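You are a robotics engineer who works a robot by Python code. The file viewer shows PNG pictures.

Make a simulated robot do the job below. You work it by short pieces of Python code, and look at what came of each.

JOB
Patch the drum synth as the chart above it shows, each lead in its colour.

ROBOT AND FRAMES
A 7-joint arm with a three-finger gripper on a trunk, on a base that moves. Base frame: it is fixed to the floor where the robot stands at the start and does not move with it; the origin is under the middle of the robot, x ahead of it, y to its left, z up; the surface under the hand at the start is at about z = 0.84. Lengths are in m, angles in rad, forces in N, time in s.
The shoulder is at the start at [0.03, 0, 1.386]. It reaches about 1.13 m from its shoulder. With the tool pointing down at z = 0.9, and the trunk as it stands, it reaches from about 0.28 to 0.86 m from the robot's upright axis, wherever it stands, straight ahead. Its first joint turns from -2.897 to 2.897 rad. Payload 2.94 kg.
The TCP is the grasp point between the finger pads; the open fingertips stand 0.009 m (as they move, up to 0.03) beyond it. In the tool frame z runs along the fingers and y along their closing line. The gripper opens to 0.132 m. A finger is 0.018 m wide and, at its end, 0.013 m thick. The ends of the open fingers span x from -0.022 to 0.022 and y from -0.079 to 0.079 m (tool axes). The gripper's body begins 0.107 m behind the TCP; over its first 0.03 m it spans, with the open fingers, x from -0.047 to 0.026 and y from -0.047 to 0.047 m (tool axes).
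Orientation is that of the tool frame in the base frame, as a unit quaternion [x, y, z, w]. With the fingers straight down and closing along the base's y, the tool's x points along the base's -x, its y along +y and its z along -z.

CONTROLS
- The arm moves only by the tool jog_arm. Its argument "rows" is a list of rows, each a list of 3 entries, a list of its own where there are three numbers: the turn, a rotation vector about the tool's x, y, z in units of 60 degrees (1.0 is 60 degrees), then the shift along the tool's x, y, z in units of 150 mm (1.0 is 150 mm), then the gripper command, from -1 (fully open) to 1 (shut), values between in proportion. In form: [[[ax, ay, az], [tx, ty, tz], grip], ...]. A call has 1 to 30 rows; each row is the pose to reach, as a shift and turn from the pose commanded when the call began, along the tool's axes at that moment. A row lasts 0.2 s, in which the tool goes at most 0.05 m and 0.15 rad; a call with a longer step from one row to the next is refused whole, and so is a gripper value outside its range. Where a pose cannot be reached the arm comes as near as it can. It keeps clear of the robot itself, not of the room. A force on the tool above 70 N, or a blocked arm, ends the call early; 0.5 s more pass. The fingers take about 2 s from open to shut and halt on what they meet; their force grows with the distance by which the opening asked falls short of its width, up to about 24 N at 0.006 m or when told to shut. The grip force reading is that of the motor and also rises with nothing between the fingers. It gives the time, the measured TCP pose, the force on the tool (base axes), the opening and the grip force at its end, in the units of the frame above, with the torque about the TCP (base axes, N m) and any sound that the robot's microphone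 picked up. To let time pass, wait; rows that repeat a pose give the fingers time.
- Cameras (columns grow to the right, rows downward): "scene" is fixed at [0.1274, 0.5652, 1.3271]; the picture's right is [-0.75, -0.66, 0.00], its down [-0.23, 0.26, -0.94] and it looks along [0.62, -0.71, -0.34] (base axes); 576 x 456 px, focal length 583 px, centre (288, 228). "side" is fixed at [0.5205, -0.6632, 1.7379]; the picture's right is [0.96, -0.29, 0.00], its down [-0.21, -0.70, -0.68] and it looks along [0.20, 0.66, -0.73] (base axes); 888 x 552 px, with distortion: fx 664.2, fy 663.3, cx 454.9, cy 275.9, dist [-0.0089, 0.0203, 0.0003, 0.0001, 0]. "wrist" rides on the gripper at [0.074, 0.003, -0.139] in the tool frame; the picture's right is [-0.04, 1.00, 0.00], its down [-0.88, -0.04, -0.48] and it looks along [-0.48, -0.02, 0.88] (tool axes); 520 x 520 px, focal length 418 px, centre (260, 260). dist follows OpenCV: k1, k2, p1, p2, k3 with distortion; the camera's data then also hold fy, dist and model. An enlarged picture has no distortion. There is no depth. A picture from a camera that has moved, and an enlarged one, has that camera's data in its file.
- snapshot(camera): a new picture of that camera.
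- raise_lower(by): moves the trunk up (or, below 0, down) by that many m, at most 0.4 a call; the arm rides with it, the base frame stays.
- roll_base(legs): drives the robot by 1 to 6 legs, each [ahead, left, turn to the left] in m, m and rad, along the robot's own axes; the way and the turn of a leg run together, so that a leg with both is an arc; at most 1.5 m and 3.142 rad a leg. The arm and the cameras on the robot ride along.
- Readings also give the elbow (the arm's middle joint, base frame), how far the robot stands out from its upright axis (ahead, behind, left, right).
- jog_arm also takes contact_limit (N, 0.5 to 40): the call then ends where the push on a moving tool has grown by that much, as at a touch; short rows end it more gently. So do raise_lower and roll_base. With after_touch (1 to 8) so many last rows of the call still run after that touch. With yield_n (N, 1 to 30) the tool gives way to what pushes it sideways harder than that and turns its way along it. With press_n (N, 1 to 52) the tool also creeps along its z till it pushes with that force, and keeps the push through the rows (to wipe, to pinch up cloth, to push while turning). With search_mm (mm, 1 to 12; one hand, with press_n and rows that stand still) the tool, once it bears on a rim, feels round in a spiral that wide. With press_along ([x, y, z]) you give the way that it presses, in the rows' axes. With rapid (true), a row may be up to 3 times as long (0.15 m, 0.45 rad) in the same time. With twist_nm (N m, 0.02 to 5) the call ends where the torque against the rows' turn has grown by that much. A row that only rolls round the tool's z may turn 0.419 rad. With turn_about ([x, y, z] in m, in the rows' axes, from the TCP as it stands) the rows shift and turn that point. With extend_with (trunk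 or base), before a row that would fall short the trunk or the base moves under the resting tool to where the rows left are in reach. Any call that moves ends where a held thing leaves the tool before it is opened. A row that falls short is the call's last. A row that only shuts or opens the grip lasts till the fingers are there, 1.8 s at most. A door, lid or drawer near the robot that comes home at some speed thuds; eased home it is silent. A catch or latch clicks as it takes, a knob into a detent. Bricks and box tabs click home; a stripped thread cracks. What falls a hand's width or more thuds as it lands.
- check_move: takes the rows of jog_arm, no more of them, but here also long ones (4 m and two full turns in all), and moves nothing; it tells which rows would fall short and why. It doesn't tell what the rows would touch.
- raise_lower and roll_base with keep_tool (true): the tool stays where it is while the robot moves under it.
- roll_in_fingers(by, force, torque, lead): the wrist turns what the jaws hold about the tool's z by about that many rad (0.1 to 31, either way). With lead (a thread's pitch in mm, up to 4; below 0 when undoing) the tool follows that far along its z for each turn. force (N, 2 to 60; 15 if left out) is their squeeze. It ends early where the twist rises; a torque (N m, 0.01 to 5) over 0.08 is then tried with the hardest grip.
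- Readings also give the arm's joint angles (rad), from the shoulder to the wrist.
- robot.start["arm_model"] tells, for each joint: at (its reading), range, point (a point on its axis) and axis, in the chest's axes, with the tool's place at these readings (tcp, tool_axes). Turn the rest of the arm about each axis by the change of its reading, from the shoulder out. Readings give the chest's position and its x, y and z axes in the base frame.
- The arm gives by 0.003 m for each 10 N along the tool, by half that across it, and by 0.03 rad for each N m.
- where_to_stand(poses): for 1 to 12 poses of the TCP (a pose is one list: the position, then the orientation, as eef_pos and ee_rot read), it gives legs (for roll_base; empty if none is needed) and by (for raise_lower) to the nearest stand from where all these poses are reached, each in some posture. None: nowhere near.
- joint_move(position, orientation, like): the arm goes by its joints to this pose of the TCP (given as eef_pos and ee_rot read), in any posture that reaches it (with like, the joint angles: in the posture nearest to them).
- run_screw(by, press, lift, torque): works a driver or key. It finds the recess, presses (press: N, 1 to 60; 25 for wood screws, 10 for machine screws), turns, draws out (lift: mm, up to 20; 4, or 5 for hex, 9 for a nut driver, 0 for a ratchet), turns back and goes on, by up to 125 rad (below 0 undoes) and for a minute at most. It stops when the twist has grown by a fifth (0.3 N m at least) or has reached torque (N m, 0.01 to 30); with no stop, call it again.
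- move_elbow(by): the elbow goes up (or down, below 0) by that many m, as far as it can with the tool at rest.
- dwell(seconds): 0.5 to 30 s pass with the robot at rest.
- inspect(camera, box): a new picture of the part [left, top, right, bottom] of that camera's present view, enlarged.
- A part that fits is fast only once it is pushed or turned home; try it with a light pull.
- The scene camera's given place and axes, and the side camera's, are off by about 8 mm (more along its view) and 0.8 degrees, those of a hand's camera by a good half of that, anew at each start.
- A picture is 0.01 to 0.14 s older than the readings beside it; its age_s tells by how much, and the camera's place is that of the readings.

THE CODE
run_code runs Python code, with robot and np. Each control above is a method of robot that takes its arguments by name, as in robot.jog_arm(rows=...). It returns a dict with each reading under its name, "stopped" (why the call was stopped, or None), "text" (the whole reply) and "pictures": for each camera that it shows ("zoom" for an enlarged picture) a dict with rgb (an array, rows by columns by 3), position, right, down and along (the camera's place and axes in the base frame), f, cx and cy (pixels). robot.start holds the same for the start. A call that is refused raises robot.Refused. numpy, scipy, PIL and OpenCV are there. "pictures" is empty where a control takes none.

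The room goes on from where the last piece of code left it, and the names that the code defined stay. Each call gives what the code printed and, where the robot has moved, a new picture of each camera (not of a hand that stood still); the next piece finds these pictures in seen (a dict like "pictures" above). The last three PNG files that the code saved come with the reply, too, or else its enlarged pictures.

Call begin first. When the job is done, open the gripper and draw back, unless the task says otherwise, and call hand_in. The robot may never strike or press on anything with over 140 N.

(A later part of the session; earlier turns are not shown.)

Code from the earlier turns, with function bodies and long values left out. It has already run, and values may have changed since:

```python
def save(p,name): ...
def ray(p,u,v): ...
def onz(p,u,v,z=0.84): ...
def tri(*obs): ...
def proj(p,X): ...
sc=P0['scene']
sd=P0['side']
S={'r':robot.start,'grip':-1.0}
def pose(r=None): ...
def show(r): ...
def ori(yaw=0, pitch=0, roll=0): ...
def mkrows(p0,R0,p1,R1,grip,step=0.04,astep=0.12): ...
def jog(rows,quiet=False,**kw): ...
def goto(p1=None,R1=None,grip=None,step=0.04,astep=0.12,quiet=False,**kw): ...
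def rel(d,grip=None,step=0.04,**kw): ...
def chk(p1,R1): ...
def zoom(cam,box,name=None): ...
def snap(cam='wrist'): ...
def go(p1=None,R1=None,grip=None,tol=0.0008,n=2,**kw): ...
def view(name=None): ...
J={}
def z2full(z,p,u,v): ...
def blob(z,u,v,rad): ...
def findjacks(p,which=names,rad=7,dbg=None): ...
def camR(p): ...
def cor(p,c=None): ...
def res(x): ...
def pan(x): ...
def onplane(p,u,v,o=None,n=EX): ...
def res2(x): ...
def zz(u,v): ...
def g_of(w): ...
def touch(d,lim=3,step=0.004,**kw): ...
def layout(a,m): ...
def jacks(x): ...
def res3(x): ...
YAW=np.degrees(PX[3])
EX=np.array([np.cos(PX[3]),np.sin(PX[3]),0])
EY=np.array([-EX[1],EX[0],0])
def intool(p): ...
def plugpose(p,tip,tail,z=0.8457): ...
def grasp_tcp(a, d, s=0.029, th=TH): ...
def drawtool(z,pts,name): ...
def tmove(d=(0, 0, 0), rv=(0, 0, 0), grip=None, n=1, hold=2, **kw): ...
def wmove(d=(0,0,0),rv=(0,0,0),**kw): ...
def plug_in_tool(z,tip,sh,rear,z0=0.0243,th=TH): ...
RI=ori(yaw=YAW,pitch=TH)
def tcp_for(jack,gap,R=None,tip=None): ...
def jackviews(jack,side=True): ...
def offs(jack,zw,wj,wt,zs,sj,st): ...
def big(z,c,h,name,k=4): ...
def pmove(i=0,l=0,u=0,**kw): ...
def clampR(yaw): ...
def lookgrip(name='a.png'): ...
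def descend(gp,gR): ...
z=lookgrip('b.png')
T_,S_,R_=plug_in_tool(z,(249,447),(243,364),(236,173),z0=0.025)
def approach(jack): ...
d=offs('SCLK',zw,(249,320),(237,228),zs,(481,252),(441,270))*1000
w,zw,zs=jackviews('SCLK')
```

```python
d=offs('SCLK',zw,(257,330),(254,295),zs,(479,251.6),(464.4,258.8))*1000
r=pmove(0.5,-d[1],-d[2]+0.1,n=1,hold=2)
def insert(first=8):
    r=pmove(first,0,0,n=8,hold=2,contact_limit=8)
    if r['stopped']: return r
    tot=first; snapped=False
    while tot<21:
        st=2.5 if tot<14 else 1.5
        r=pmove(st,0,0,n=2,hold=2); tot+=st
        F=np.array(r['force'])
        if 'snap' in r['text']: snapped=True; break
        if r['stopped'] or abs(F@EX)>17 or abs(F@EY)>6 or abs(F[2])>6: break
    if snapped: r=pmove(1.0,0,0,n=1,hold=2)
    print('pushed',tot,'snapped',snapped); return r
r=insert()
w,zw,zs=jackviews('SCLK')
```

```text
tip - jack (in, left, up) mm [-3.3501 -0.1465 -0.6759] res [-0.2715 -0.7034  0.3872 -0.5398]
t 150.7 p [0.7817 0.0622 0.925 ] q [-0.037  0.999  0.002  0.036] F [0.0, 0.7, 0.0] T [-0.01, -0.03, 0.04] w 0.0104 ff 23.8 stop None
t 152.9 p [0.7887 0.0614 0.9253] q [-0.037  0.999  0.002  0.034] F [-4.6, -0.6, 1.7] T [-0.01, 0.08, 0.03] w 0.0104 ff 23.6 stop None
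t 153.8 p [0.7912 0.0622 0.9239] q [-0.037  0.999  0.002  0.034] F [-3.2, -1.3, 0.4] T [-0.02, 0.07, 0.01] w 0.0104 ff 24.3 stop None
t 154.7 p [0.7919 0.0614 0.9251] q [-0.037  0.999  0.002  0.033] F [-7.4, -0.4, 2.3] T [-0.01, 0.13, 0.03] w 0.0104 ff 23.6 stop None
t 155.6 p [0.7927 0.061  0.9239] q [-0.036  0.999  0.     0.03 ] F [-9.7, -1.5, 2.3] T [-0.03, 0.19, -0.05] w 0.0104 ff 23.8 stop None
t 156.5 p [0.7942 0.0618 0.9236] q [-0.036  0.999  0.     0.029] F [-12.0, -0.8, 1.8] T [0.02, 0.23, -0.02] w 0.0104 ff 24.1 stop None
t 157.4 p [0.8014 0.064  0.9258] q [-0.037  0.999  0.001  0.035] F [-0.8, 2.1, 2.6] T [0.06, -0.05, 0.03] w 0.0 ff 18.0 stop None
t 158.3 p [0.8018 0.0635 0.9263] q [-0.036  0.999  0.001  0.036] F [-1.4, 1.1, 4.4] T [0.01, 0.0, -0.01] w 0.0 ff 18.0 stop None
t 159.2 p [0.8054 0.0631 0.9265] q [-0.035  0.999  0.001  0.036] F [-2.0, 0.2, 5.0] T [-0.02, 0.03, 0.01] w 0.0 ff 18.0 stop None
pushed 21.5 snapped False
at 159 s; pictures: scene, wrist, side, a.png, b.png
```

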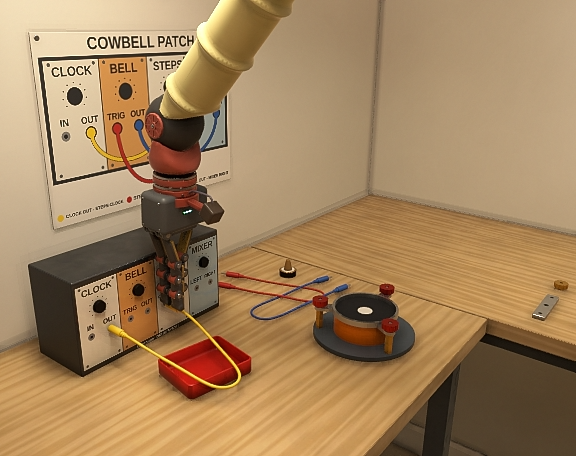

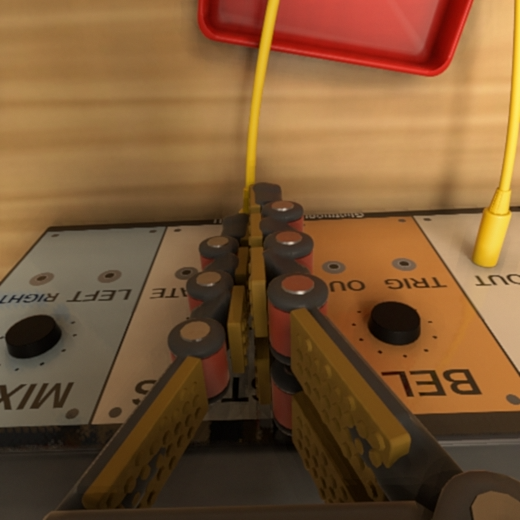

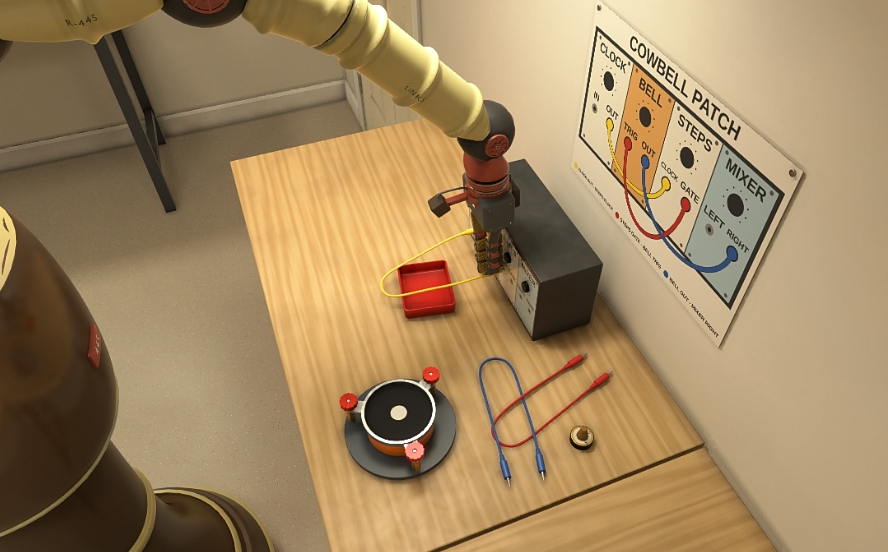

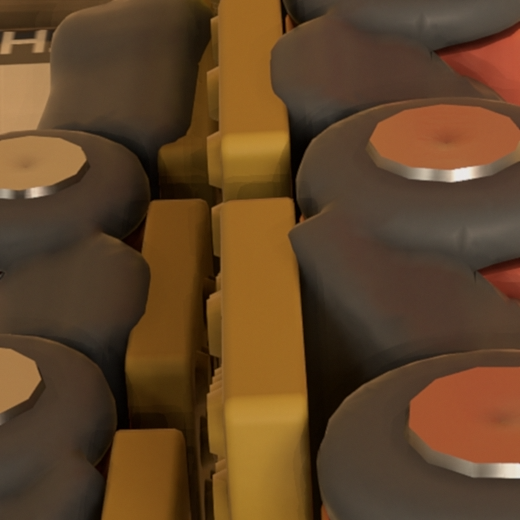

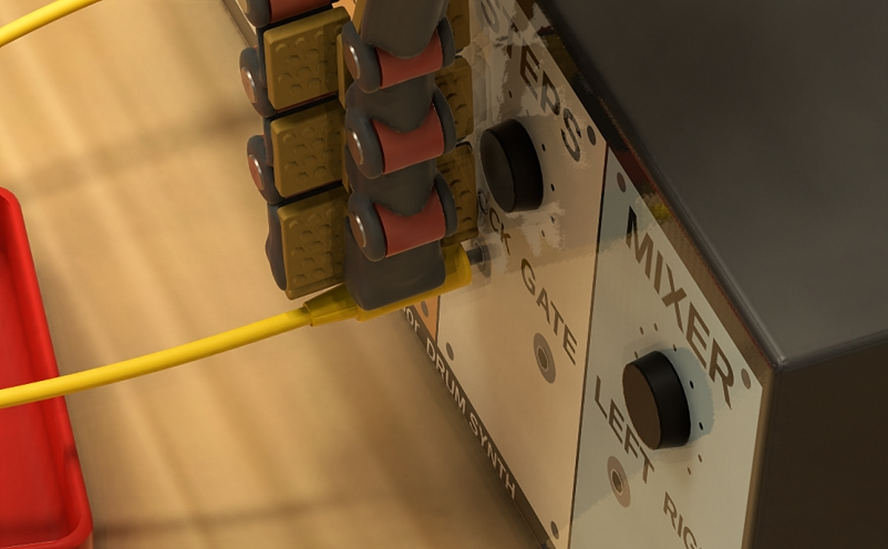

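```python
r=pmove(-1,0,8,n=2,hold=1)
r=pmove(-9,0,6,n=2,hold=1)
r=tmove(grip=g_of(0.022),hold=3)
w,zw,zs=jackviews('SCLK')
u,v=proj(sc,J['SCLK']); zc=zoom('scene',[u-40,v-40,u+56,v+36],'c.png')
```

```text
t 160.3 p [0.8033 0.0622 0.9326] q [-0.035  0.999  0.001  0.036] F [0.6, 0.3, 0.0] T [0.02, 0.05, -0.04] w 0.0 ff 20.1 stop stopped in row 3: the held thing left the tool; the commanded pose is now the measured one
   >> stopped in row 3: the held thing left the tool; the commanded pose is now the measured one
t 161.1 p [0.7937 0.0613 0.9375] q [-0.035  0.999  0.001  0.036] F [-0.3, -0.1, -0.4] T [0.0, 0.01, 0.0] w 0.0 ff 19.9 stop None
t 162.7 p [0.7939 0.0611 0.9374] q [-0.035  0.999  0.001  0.036] F [-0.1, -0.8, -0.2] T [-0.01, 0.0, 0.01] w 0.0219 ff 0.1 stop None
at 163 s; pictures: scene, wrist, side, a.png, b.png, c.png
```

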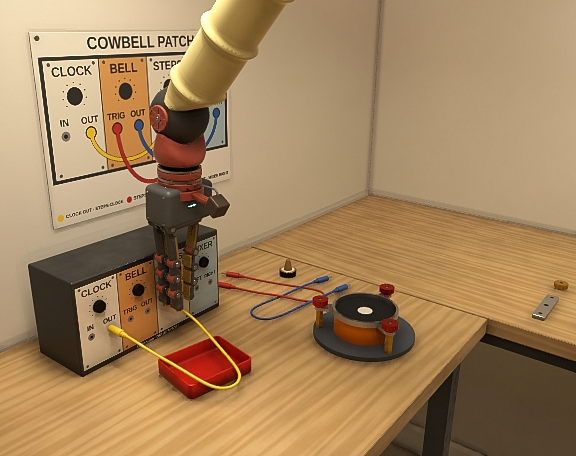

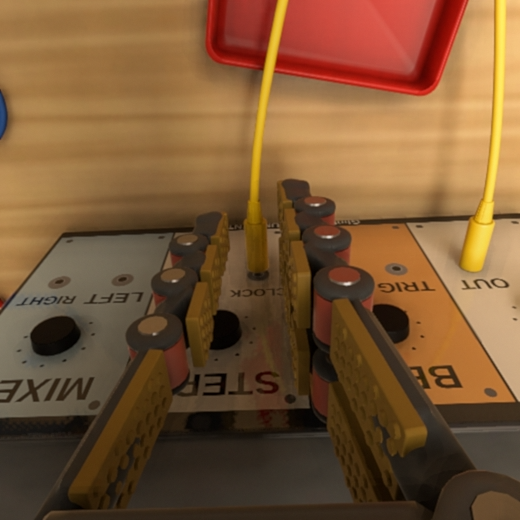

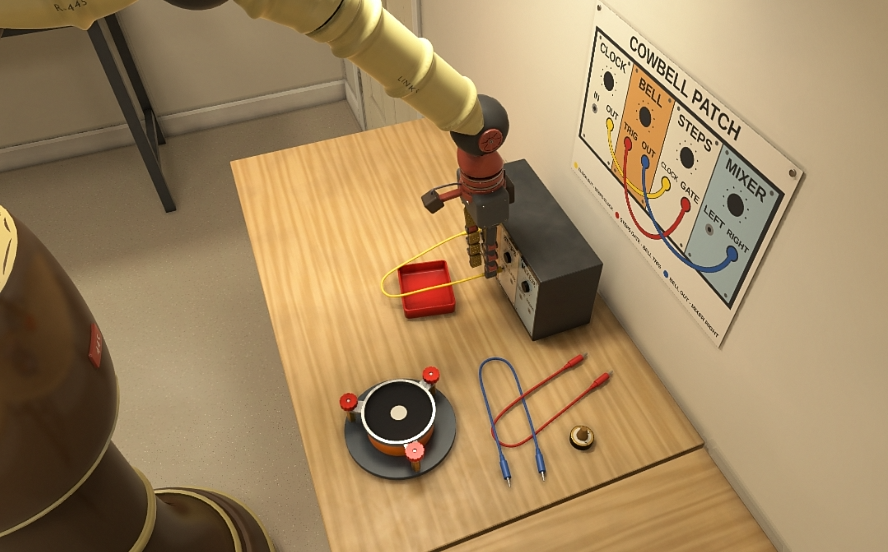

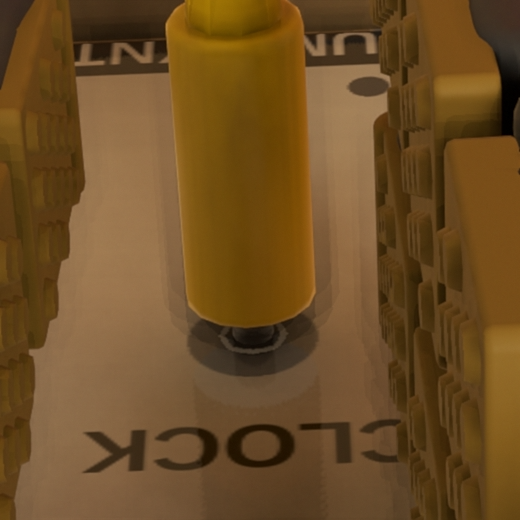

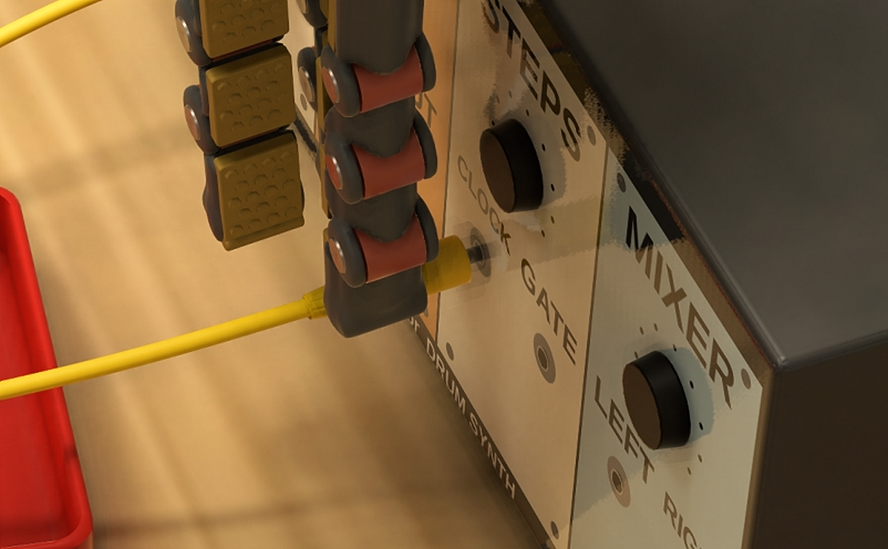

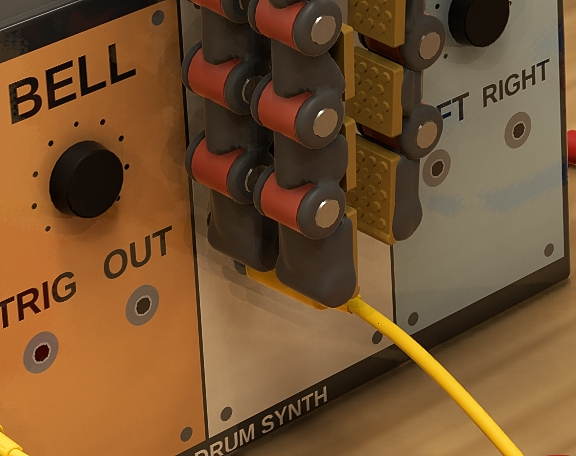

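```python
R10=ori(yaw=YAW,pitch=10)
def regrip_pose(jack,short,s=0.027,zt=0.018,R=None):
    R=R10 if R is None else R
    return J[jack]-EX*(short+s)-R.apply([0,0,zt])
gp=regrip_pose('SCLK',0.0033); print(gp)
r=go(gp+[0,0,0.02],R10,tol=0.0012,n=1)
p,R=pose(); r=wmove([0,0,gp[2]-p[2]],n=5,hold=2,contact_limit=3)
MARK2=[[x,y,0.018-x*np.tan(np.radians(10))] for x in (-0.0266,-0.001) for y in (-0.0055,0.0055)]
z=zoom('wrist',[195,195,325,325]); drawtool(z,MARK2,'a.png')
u,v=proj(sd,J['SCLK']); zs=zoom('side',[u-60,v-40,u+50,v+28],'b.png')
```

```text
[0.7936 0.0627 0.9163]
t 163.9 p [0.7929 0.0636 0.9361] q [-0.036  0.996  0.004  0.087] F [-1.0, -0.5, -0.2] T [-0.03, -0.05, 0.04] w 0.0219 ff 0.0 stop None
t 165.5 p [0.7931 0.0628 0.9178] q [-0.036  0.996  0.004  0.086] F [0.3, -0.3, -0.1] T [0.02, -0.02, 0.02] w 0.0219 ff 0.0 stop None
at 166 s; pictures: scene, wrist, side, a.png, b.png
```

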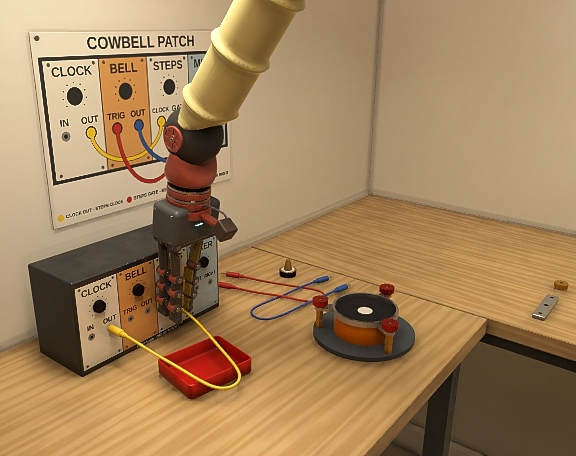

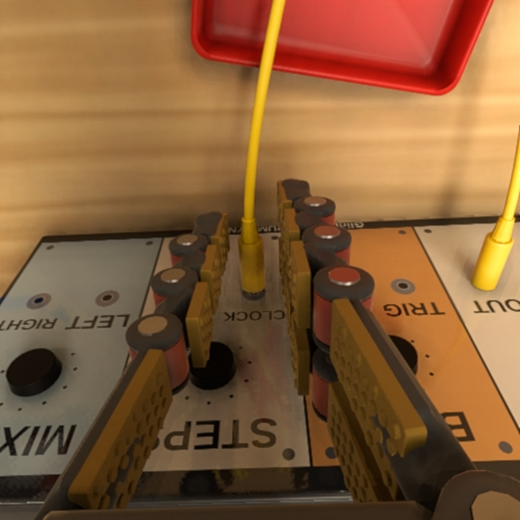

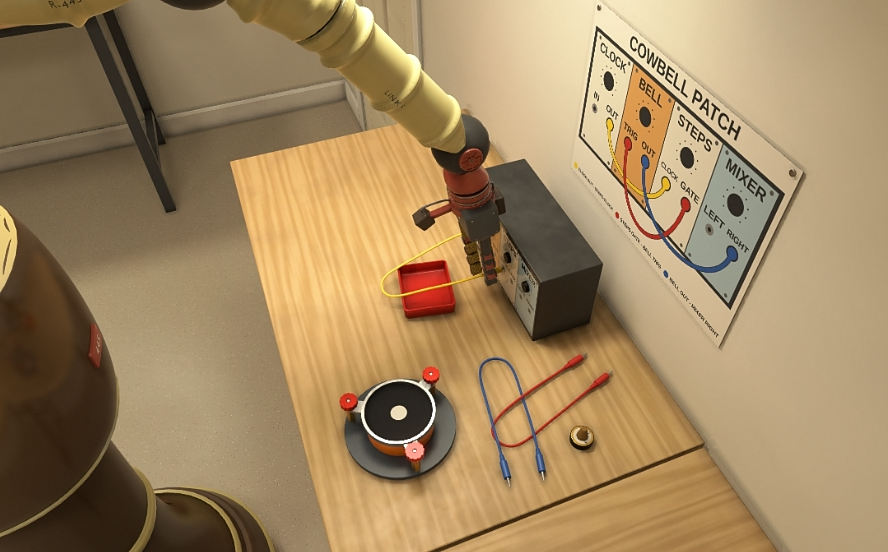

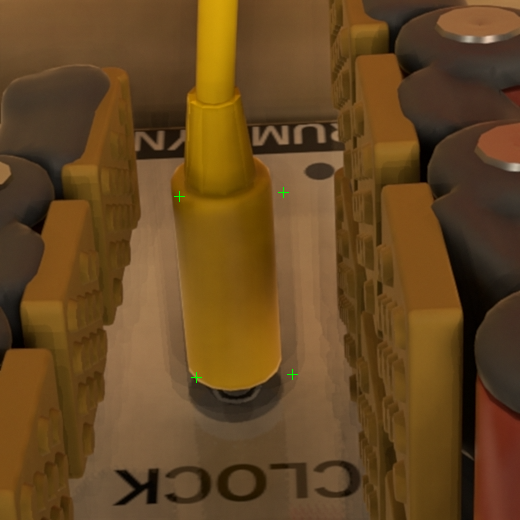

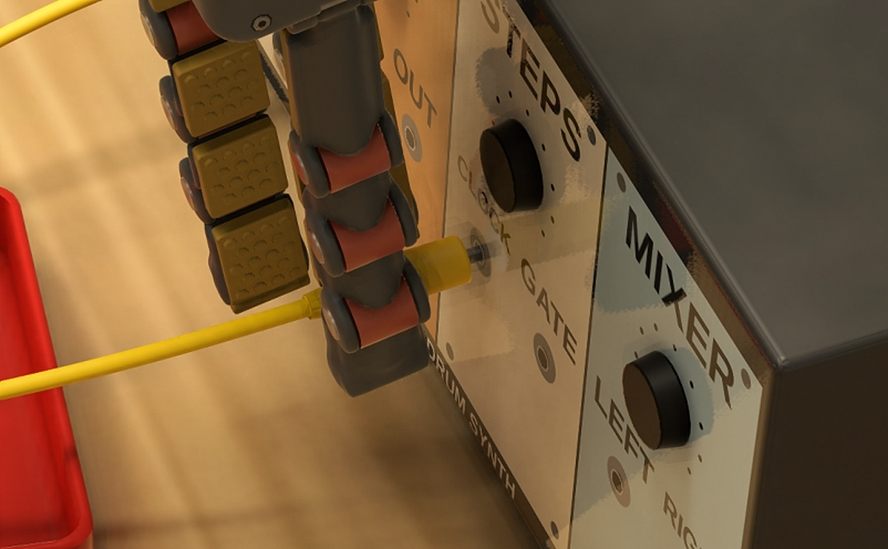

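```python
r=pmove(0,-0.9,-1.0,hold=2)
r=tmove(grip=g_of(0.014),hold=1)
r=tmove(grip=1,hold=4)
def seat(maxd=11,st=1.5):
    tot=0; snapped=False; w0=S['r']['gripper_width']
    while tot<maxd:
        F=np.array(S['r']['force'])
        r=pmove(st,float(np.clip((F@EY)*0.1,-0.3,0.3)) if abs(F@EY)>2 else 0,float(np.clip(F[2]*0.1,-0.3,0.3)) if abs(F[2])>2.5 else 0,n=2,hold=2); tot+=st
        F=np.array(r['force'])
        if 'snap' in r['text']: snapped=True; break
        if r['stopped'] or abs(F@EX)>19 or abs(F@EY)>7 or abs(F[2])>7 or abs(r['gripper_width']-w0)>0.0008: break
    if snapped: r=pmove(0.8,0,0,n=1,hold=2)
    print('pushed',tot,'snapped',snapped); return snapped
r=pmove(0,0,0.7,hold=2)
ok=seat()
w,zw,zs=jackviews('SCLK')
```

```text
t 166.2 p [0.7937 0.0628 0.9173] q [-0.036  0.996  0.004  0.086] F [-0.4, 0.1, -0.1] T [0.0, -0.02, 0.02] w 0.0219 ff 0.0 stop None
t 167.2 p [0.7941 0.0628 0.9171] q [-0.036  0.996  0.003  0.085] F [-0.7, 0.9, -0.3] T [-0.03, -0.01, -0.01] w 0.014 ff 0.1 stop None
t 169.0 p [0.7938 0.0624 0.917 ] q [-0.036  0.996  0.002  0.085] F [0.5, 0.1, -0.3] T [-0.01, 0.04, -0.02] w 0.0107 ff 24.1 stop None
t 169.7 p [0.7938 0.0624 0.917 ] q [-0.036  0.996  0.002  0.085] F [-0.9, -0.7, -0.4] T [-0.01, 0.03, -0.03] w 0.0107 ff 24.1 stop None
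t 170.6 p [0.7938 0.0623 0.9171] q [-0.036  0.996  0.004  0.085] F [-3.5, 1.6, 1.1] T [0.03, 0.06, 0.09] w 0.0107 ff 24.1 stop None
t 171.5 p [0.7938 0.0624 0.9169] q [-0.037  0.996  0.002  0.087] F [-6.5, -0.1, 1.9] T [-0.03, 0.06, 0.01] w 0.0107 ff 23.8 stop None
t 172.4 p [0.7939 0.0623 0.917 ] q [-0.037  0.996  0.001  0.085] F [-10.3, 1.2, 1.9] T [0.01, 0.1, 0.02] w 0.0107 ff 24.2 stop None
t 173.5 p [0.7942 0.0625 0.917 ] q [-0.036  0.996  0.001  0.084] F [-11.5, -1.1, 2.9] T [-0.01, 0.12, 0.03] w 0.0107 ff 23.9 stop None
t 174.4 p [0.7977 0.063  0.9147] q [-0.037  0.996  0.001  0.084] F [-8.3, 0.2, 0.9] T [-0.02, 0.19, 0.02] w 0.0107 ff 24.1 stop None
   >> heard: snap
t 175.1 p [0.7977 0.063  0.9147] q [-0.037  0.996  0.001  0.083] F [-9.0, 0.8, 0.7] T [-0.02, 0.19, 0.04] w 0.0107 ff 24.1 stop None
pushed 7.5 snapped True
at 175 s; pictures: scene, wrist, side, a.png, b.png
```

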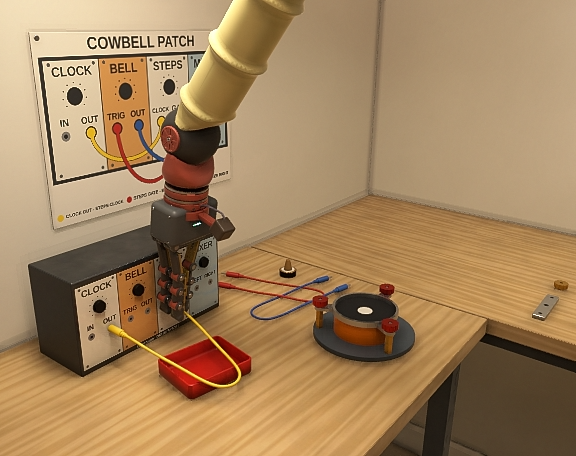

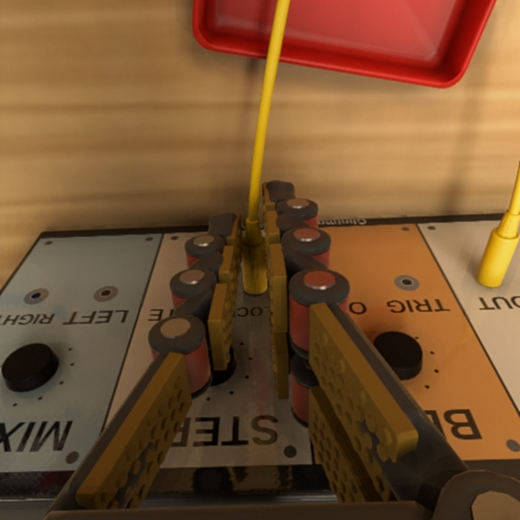

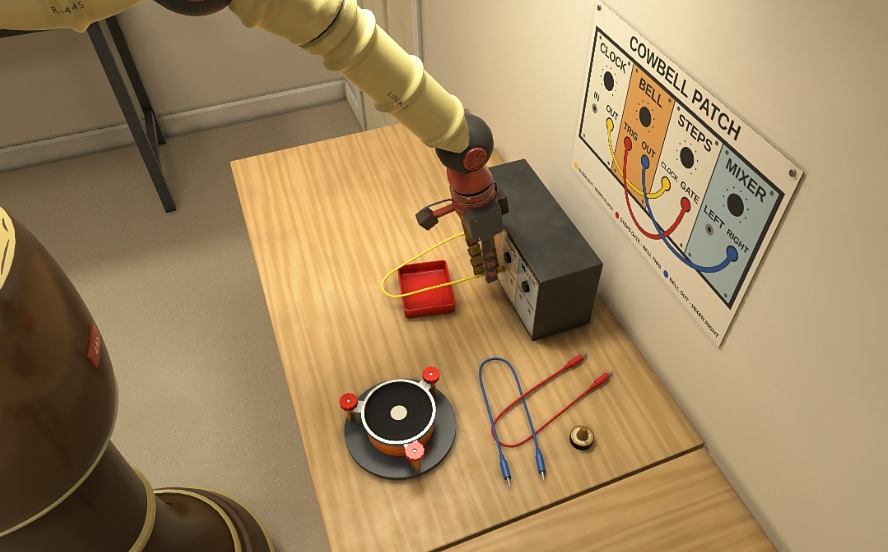

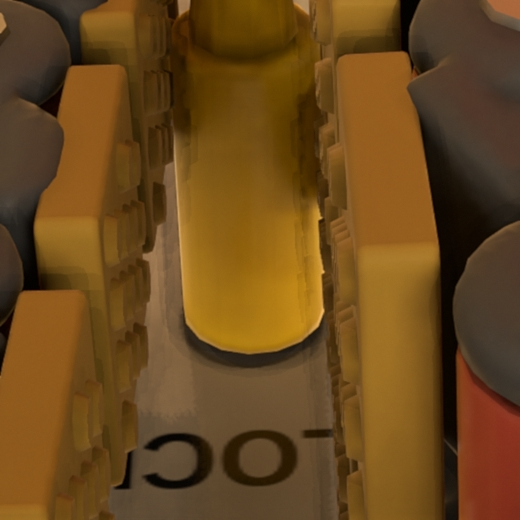

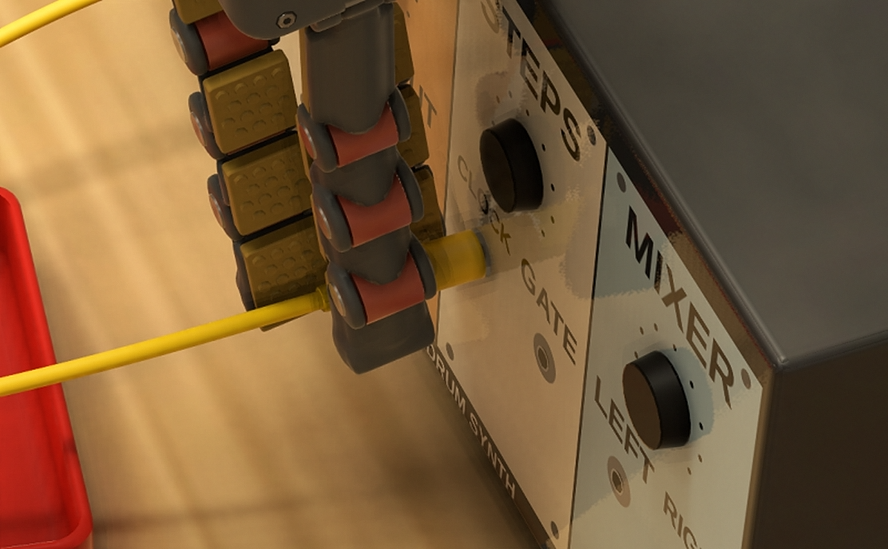

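```python
r=pmove(1.0,0,0.6,n=2,hold=3)
r=pmove(1.0,0,0.4,n=2,hold=3)
w,zw,zs=jackviews('SCLK')
```

```text
t 176.2 p [0.7982 0.0627 0.9163] q [-0.036  0.996  0.001  0.083] F [-10.3, -0.4, -0.3] T [-0.01, 0.17, 0.01] w 0.0107 ff 24.1 stop None
t 177.3 p [0.7983 0.0626 0.9163] q [-0.037  0.996  0.002  0.082] F [-12.7, -0.5, 1.5] T [0.03, 0.16, 0.06] w 0.0107 ff 24.0 stop None
at 177 s; pictures: scene, wrist, side, a.png, b.png
```

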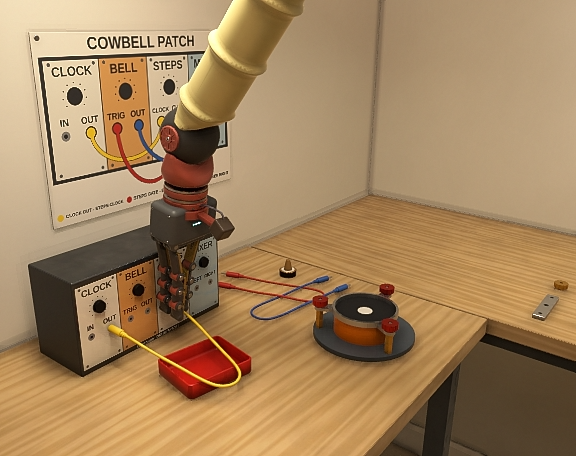

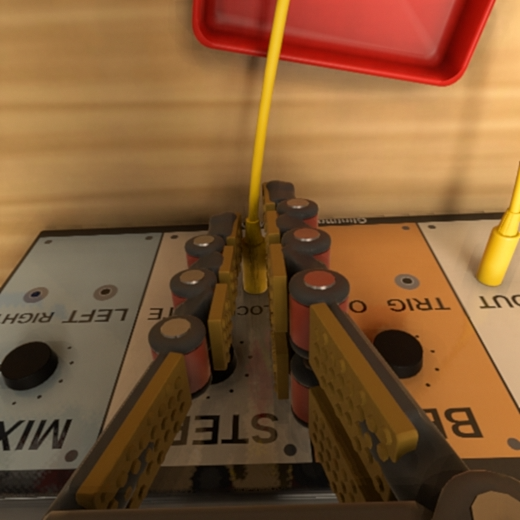

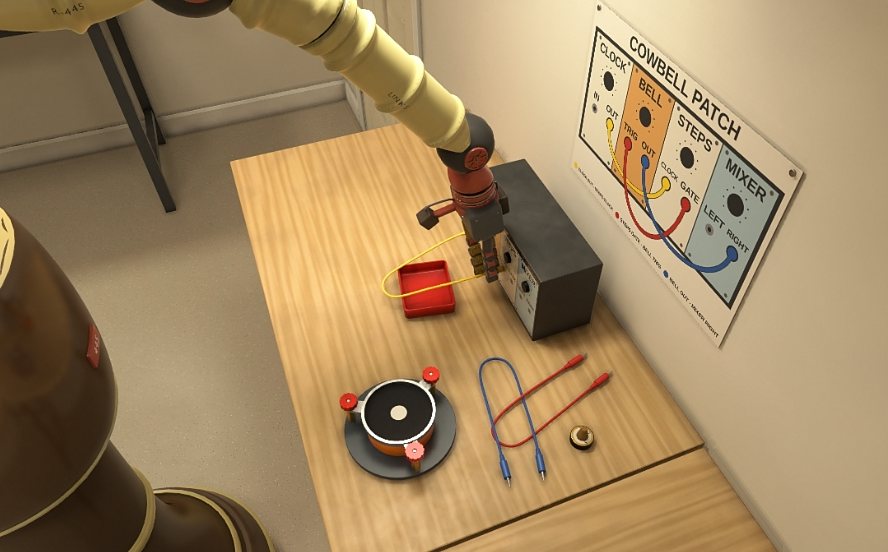

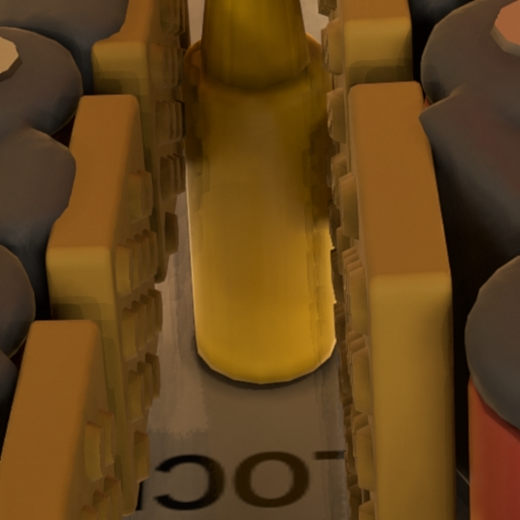

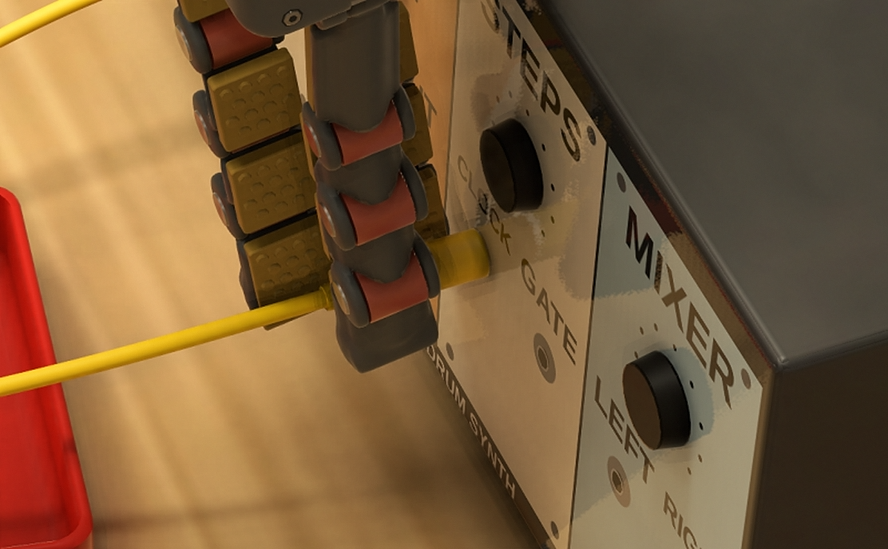

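```python
def release(w=0.020):
    for i in range(6):
        F=np.array(S['r']['force'])@EX
        if F>-1.5: break
        r=pmove(max(-2.5,min(-0.8,F*0.3)),0,0,n=1,hold=3,quiet=True)
    show(S['r'])
    r=tmove(grip=g_of(w),hold=3)
    r=pmove(-3,0,32,n=4,hold=0)
    r=pmove(-40,0,50,n=3,hold=1)
release()
w,zw,zs=jackviews('SCLK')
r=goto([0.74,-0.05,1.06],ori(),grip=-1)
r=go([0.76,-0.19,1.02],ori()); print(r['joint angles'])
vb=view(); zb=zoom('wrist',[130,60,430,360],'c.png')
```

```text
t 180.0 p [0.7981 0.0627 0.9167] q [-0.036  0.996  0.001  0.085] F [-1.3, 0.4, -5.3] T [-0.06, 0.19, -0.02] w 0.0107 ff 23.7 stop None
t 181.8 p [0.7978 0.063  0.9172] q [-0.038  0.996  0.     0.084] F [0.4, -0.7, -0.1] T [0.0, 0.03, 0.0] w 0.0204 ff 0.1 stop None
t 183.1 p [0.7958 0.0604 0.9508] q [-0.037  0.995  0.003  0.087] F [-0.2, 0.8, -0.3] T [0.02, 0.0, -0.01] w 0.0204 ff 0.1 stop None
t 184.3 p [0.7567 0.0598 0.9991] q [-0.037  0.995  0.003  0.087] F [-0.4, 0.2, -0.2] T [0.0, -0.01, -0.01] w 0.0204 ff 0.0 stop None
t 186.0 p [ 0.738  -0.0508  1.0599] q [-0.001  1.     0.003  0.001] F [-0.1, 0.0, 0.7] T [0.05, 0.01, 0.03] w 0.1317 ff 0.7 stop None
t 188.9 p [ 0.7598 -0.1896  1.0204] q [0.001 1.    0.    0.002] F [-0.3, 0.6, 0.1] T [0.02, 0.01, 0.01] w 0.1317 ff 0.0 stop None
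[0.257, 1.005, 0.19, 1.117, 0.002, 0.819, -0.258]
at 189 s; pictures: scene, wrist, side, a.png, b.png, c.png
```

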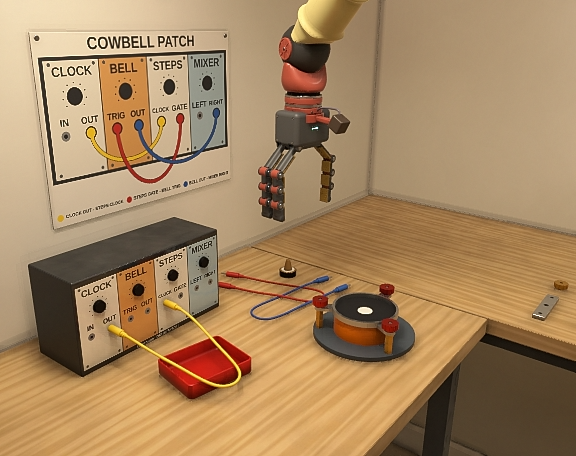

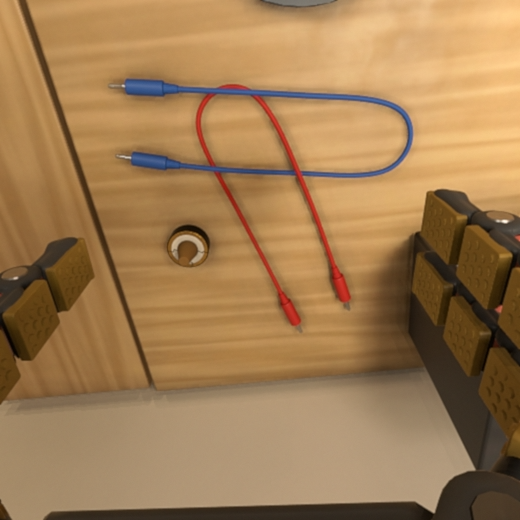

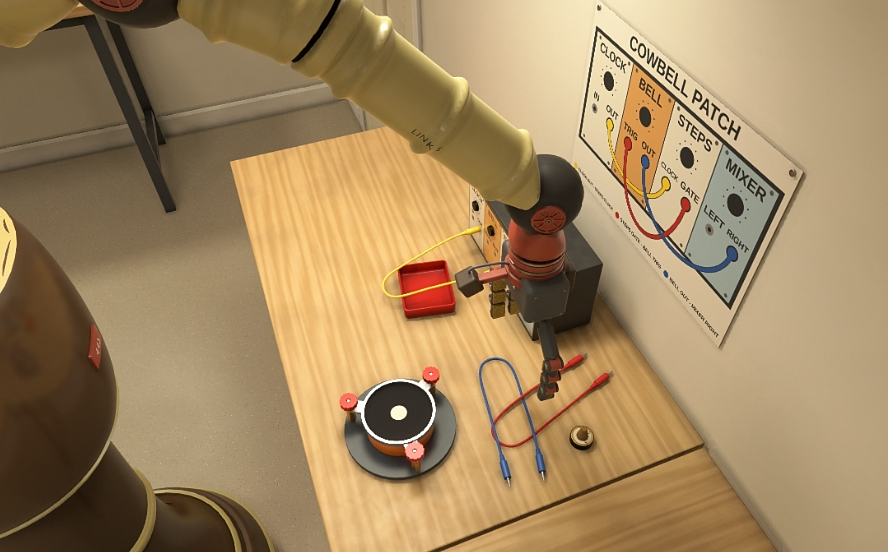

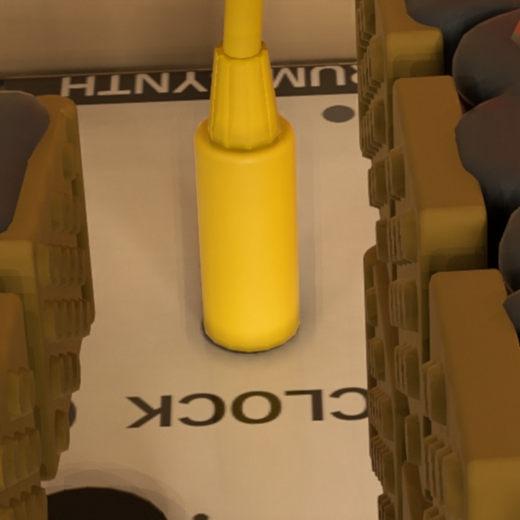

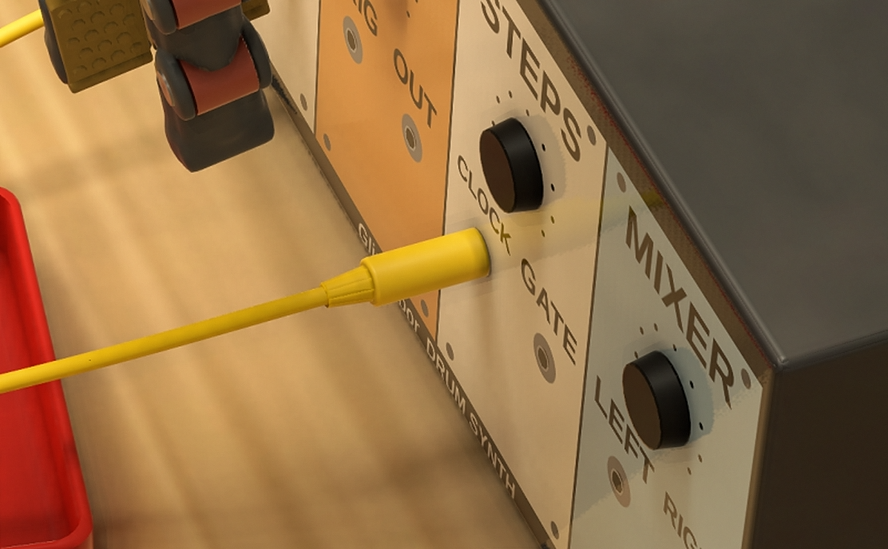

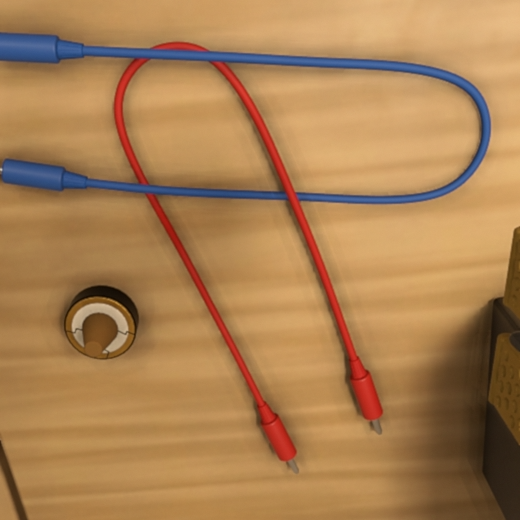

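```python
a,d,yw,L=plugpose(zb,(372,414),(363,378)); print('R1',a,yw,L)
print('R2',plugpose(zb,(287,455),(272,422)))
print('top',onz(cor(zb),101,322,0.852),'wall',onz(cor(vb),300,378,0.84),'synth corner',onz(cor(vb),415,234,0.84),onz(cor(vb),409,330,0.84))
gp,gR=grasp_tcp(a,d,s=0.028,th=3); print(gp)
chk(gp,gR)
r=robot.raise_lower(by=-0.10,keep_tool=True); S['r']=r; show(r); print(r['joint angles'],r['elbow'],r['chest position'])
chk(gp,gR)
```

```text
R1 [ 0.9    -0.1162  0.8457] 14.223068662473256 0.023029498602990535
R2 (array([ 0.9246, -0.1608,  0.8457]), array([0.9435, 0.3314, 0.    ]), np.float64(19.356585856459652), np.float64(0.023336094319522376))
top [ 0.8365 -0.2494  0.852 ] wall [ 1.001  -0.1563  0.84  ] synth corner [ 0.8405 -0.0587  0.84  ] [ 0.9432 -0.0512  0.84  ]
[ 0.8716 -0.1234  0.8708]
would fall short: row 1 (row 1: the arm is stretched; short by 0.007 m and 0.0 rad; the last pose is in reach with the trunk moved by -0.05 m; with extend_with the robot looks for a place from which the rows are in reach)
t 191.3 p [ 0.7598 -0.1904  1.0205] q [0.001 1.    0.    0.002] F [0.1, -0.8, -1.0] T [0.0, 0.0, 0.02] w 0.1317 ff 0.1 stop None
[0.257, 0.869, 0.18, 1.147, 0.002, 0.937, -0.257] [0.404, -0.0989, 1.505] [0.0092, -0.0021, 1.2826]
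every row is in reach
at 191 s; pictures: scene, wrist, side
```

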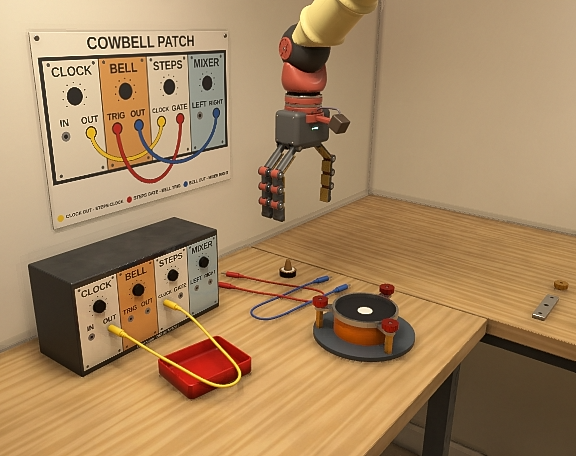

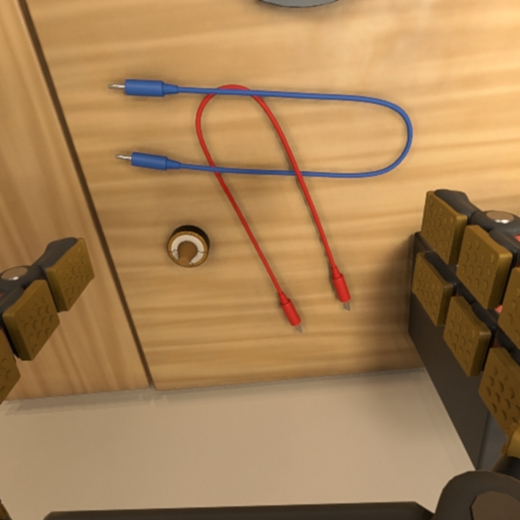

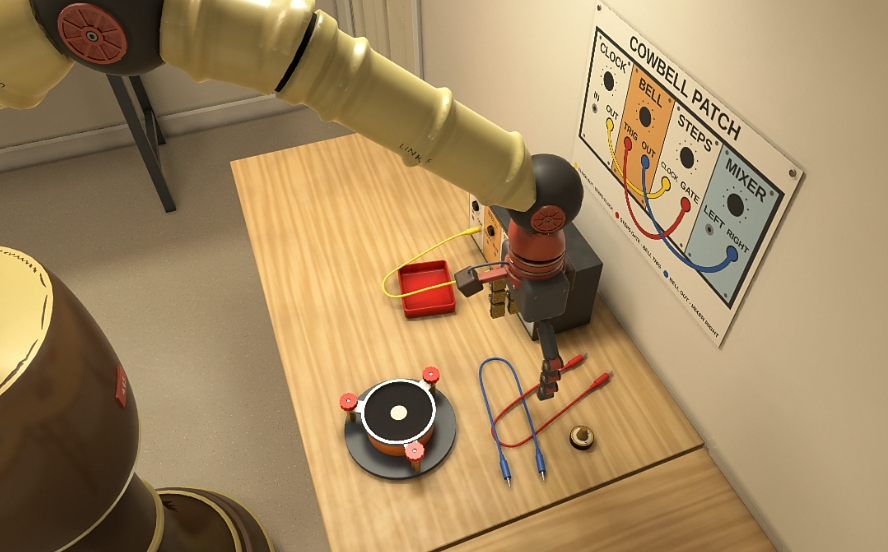

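```python
r=tmove(grip=g_of(0.028),hold=2)
r=go(gp+[-0.02,-0.005,0.13],gR,tol=0.002,n=1)
r=goto(gp+[0,0,0.04],gR,step=0.015,contact_limit=5)
r=tmove(hold=2); print(r['joint angles'])
z=zoom('wrist',[180,150,340,310],'a.png')
zs=zoom('side',[490,230,650,400],'b.png')
```

```text
t 193.4 p [ 0.7589 -0.1892  1.0193] q [ 0.001  1.    -0.001  0.001] F [0.0, -0.8, -0.6] T [0.04, -0.02, 0.01] w 0.0279 ff 0.2 stop None
t 196.3 p [ 0.8522 -0.1279  1.0026] q [-0.124  0.992  0.005  0.025] F [-0.8, 0.5, 1.0] T [0.03, 0.01, -0.03] w 0.0279 ff 0.1 stop None
t 200.5 p [ 0.8742 -0.1246  0.9103] q [-0.124  0.992  0.005  0.025] F [-0.1, 0.9, -0.1] T [0.06, 0.03, 0.01] w 0.0279 ff 0.1 stop None
t 201.2 p [ 0.8729 -0.1243  0.9108] q [-0.124  0.992  0.005  0.025] F [-0.3, 0.0, -0.9] T [-0.01, -0.01, 0.0] w 0.0279 ff 0.1 stop None
[0.155, 1.326, 0.056, 0.667, 0.028, 1.038, -0.417]
at 201 s; pictures: scene, wrist, side, a.png, b.png
```

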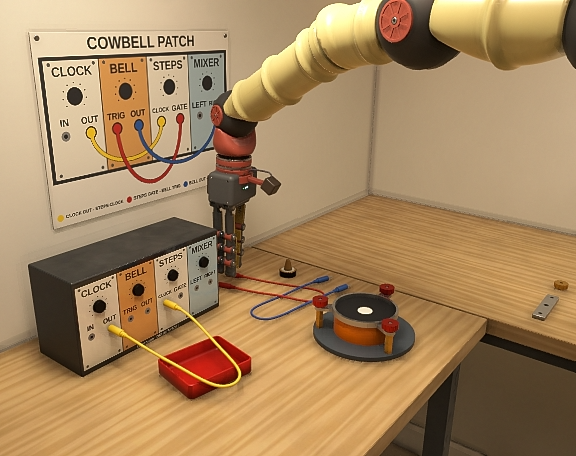

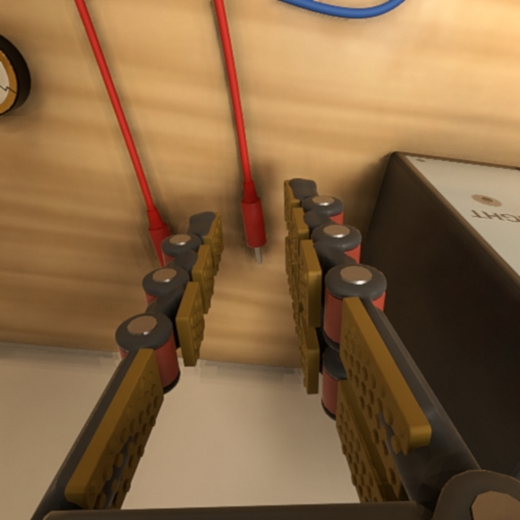

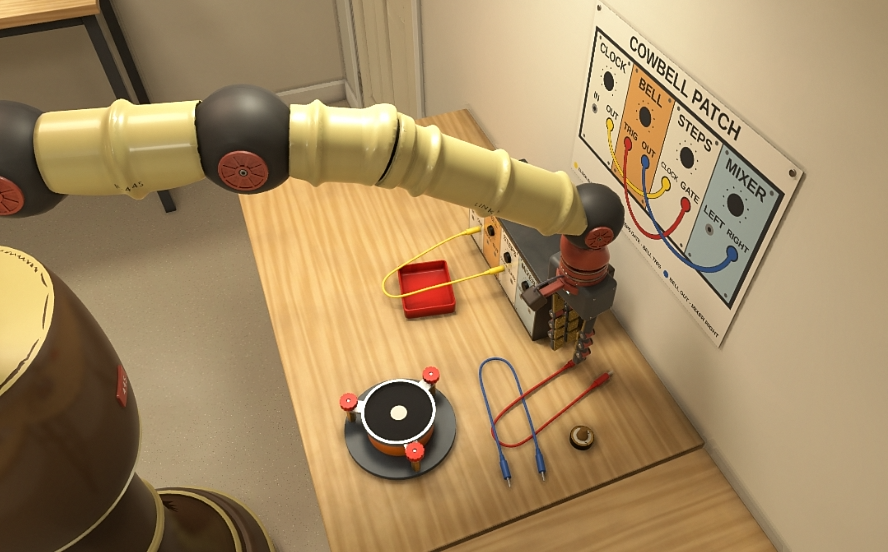

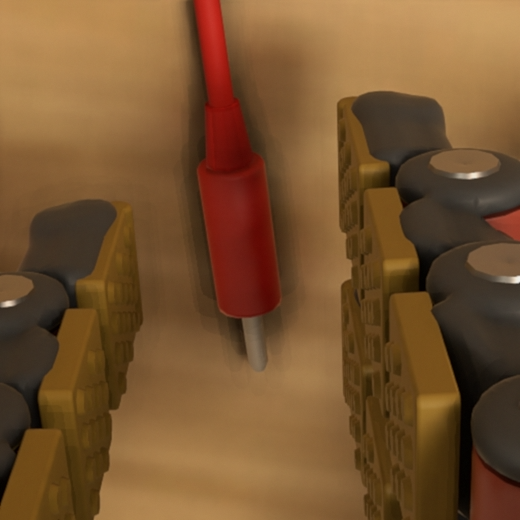

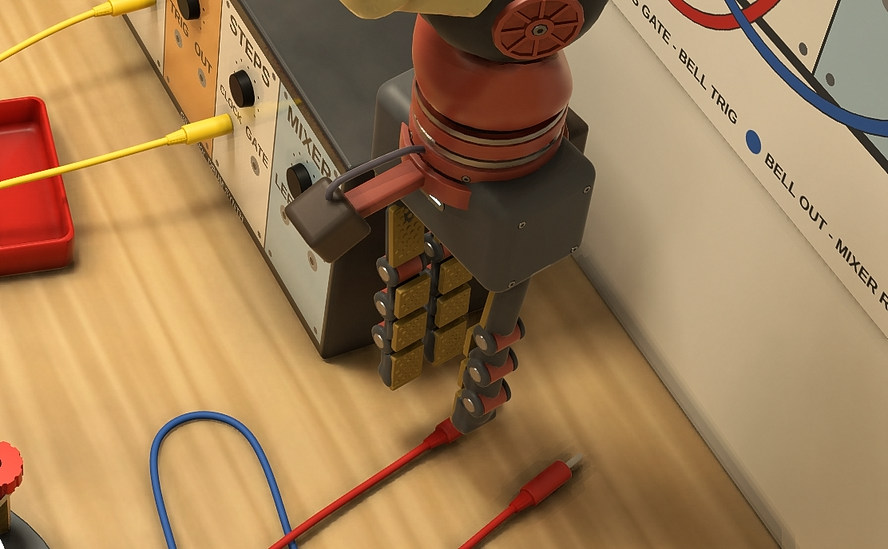

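```python
a,d,yw,L=plugpose(z,(250,304),(231,166)); print(a,yw,L)
TH=3.0
gp,gR=grasp_tcp(a,d,s=0.0285,th=TH); print(gp)
def descend2(gp,gR):
    r=go(gp+[0,0,0.02],gR,tol=0.0015,n=1)
    p,R=pose()
    r=wmove([0,0,gp[2]+0.002-p[2]],n=5,hold=3,contact_limit=4)
    return lookgrip()
z=descend2(gp,gR)
```

```text
[ 0.9016 -0.1156  0.8457] 18.242317101417317 0.025477862150650846
[ 0.8733 -0.125   0.8708]
t 202.2 p [ 0.8731 -0.1242  0.8901] q [-0.159  0.987  0.003  0.028] F [-0.3, 0.2, -0.1] T [-0.02, 0.02, 0.05] w 0.0279 ff 0.0 stop None
t 204.0 p [ 0.874  -0.1247  0.873 ] q [-0.16   0.987  0.004  0.027] F [-0.2, -0.5, 1.1] T [-0.02, 0.0, 0.0] w 0.0279 ff 0.0 stop None
at 204 s; pictures: scene, wrist, side, a.png
```

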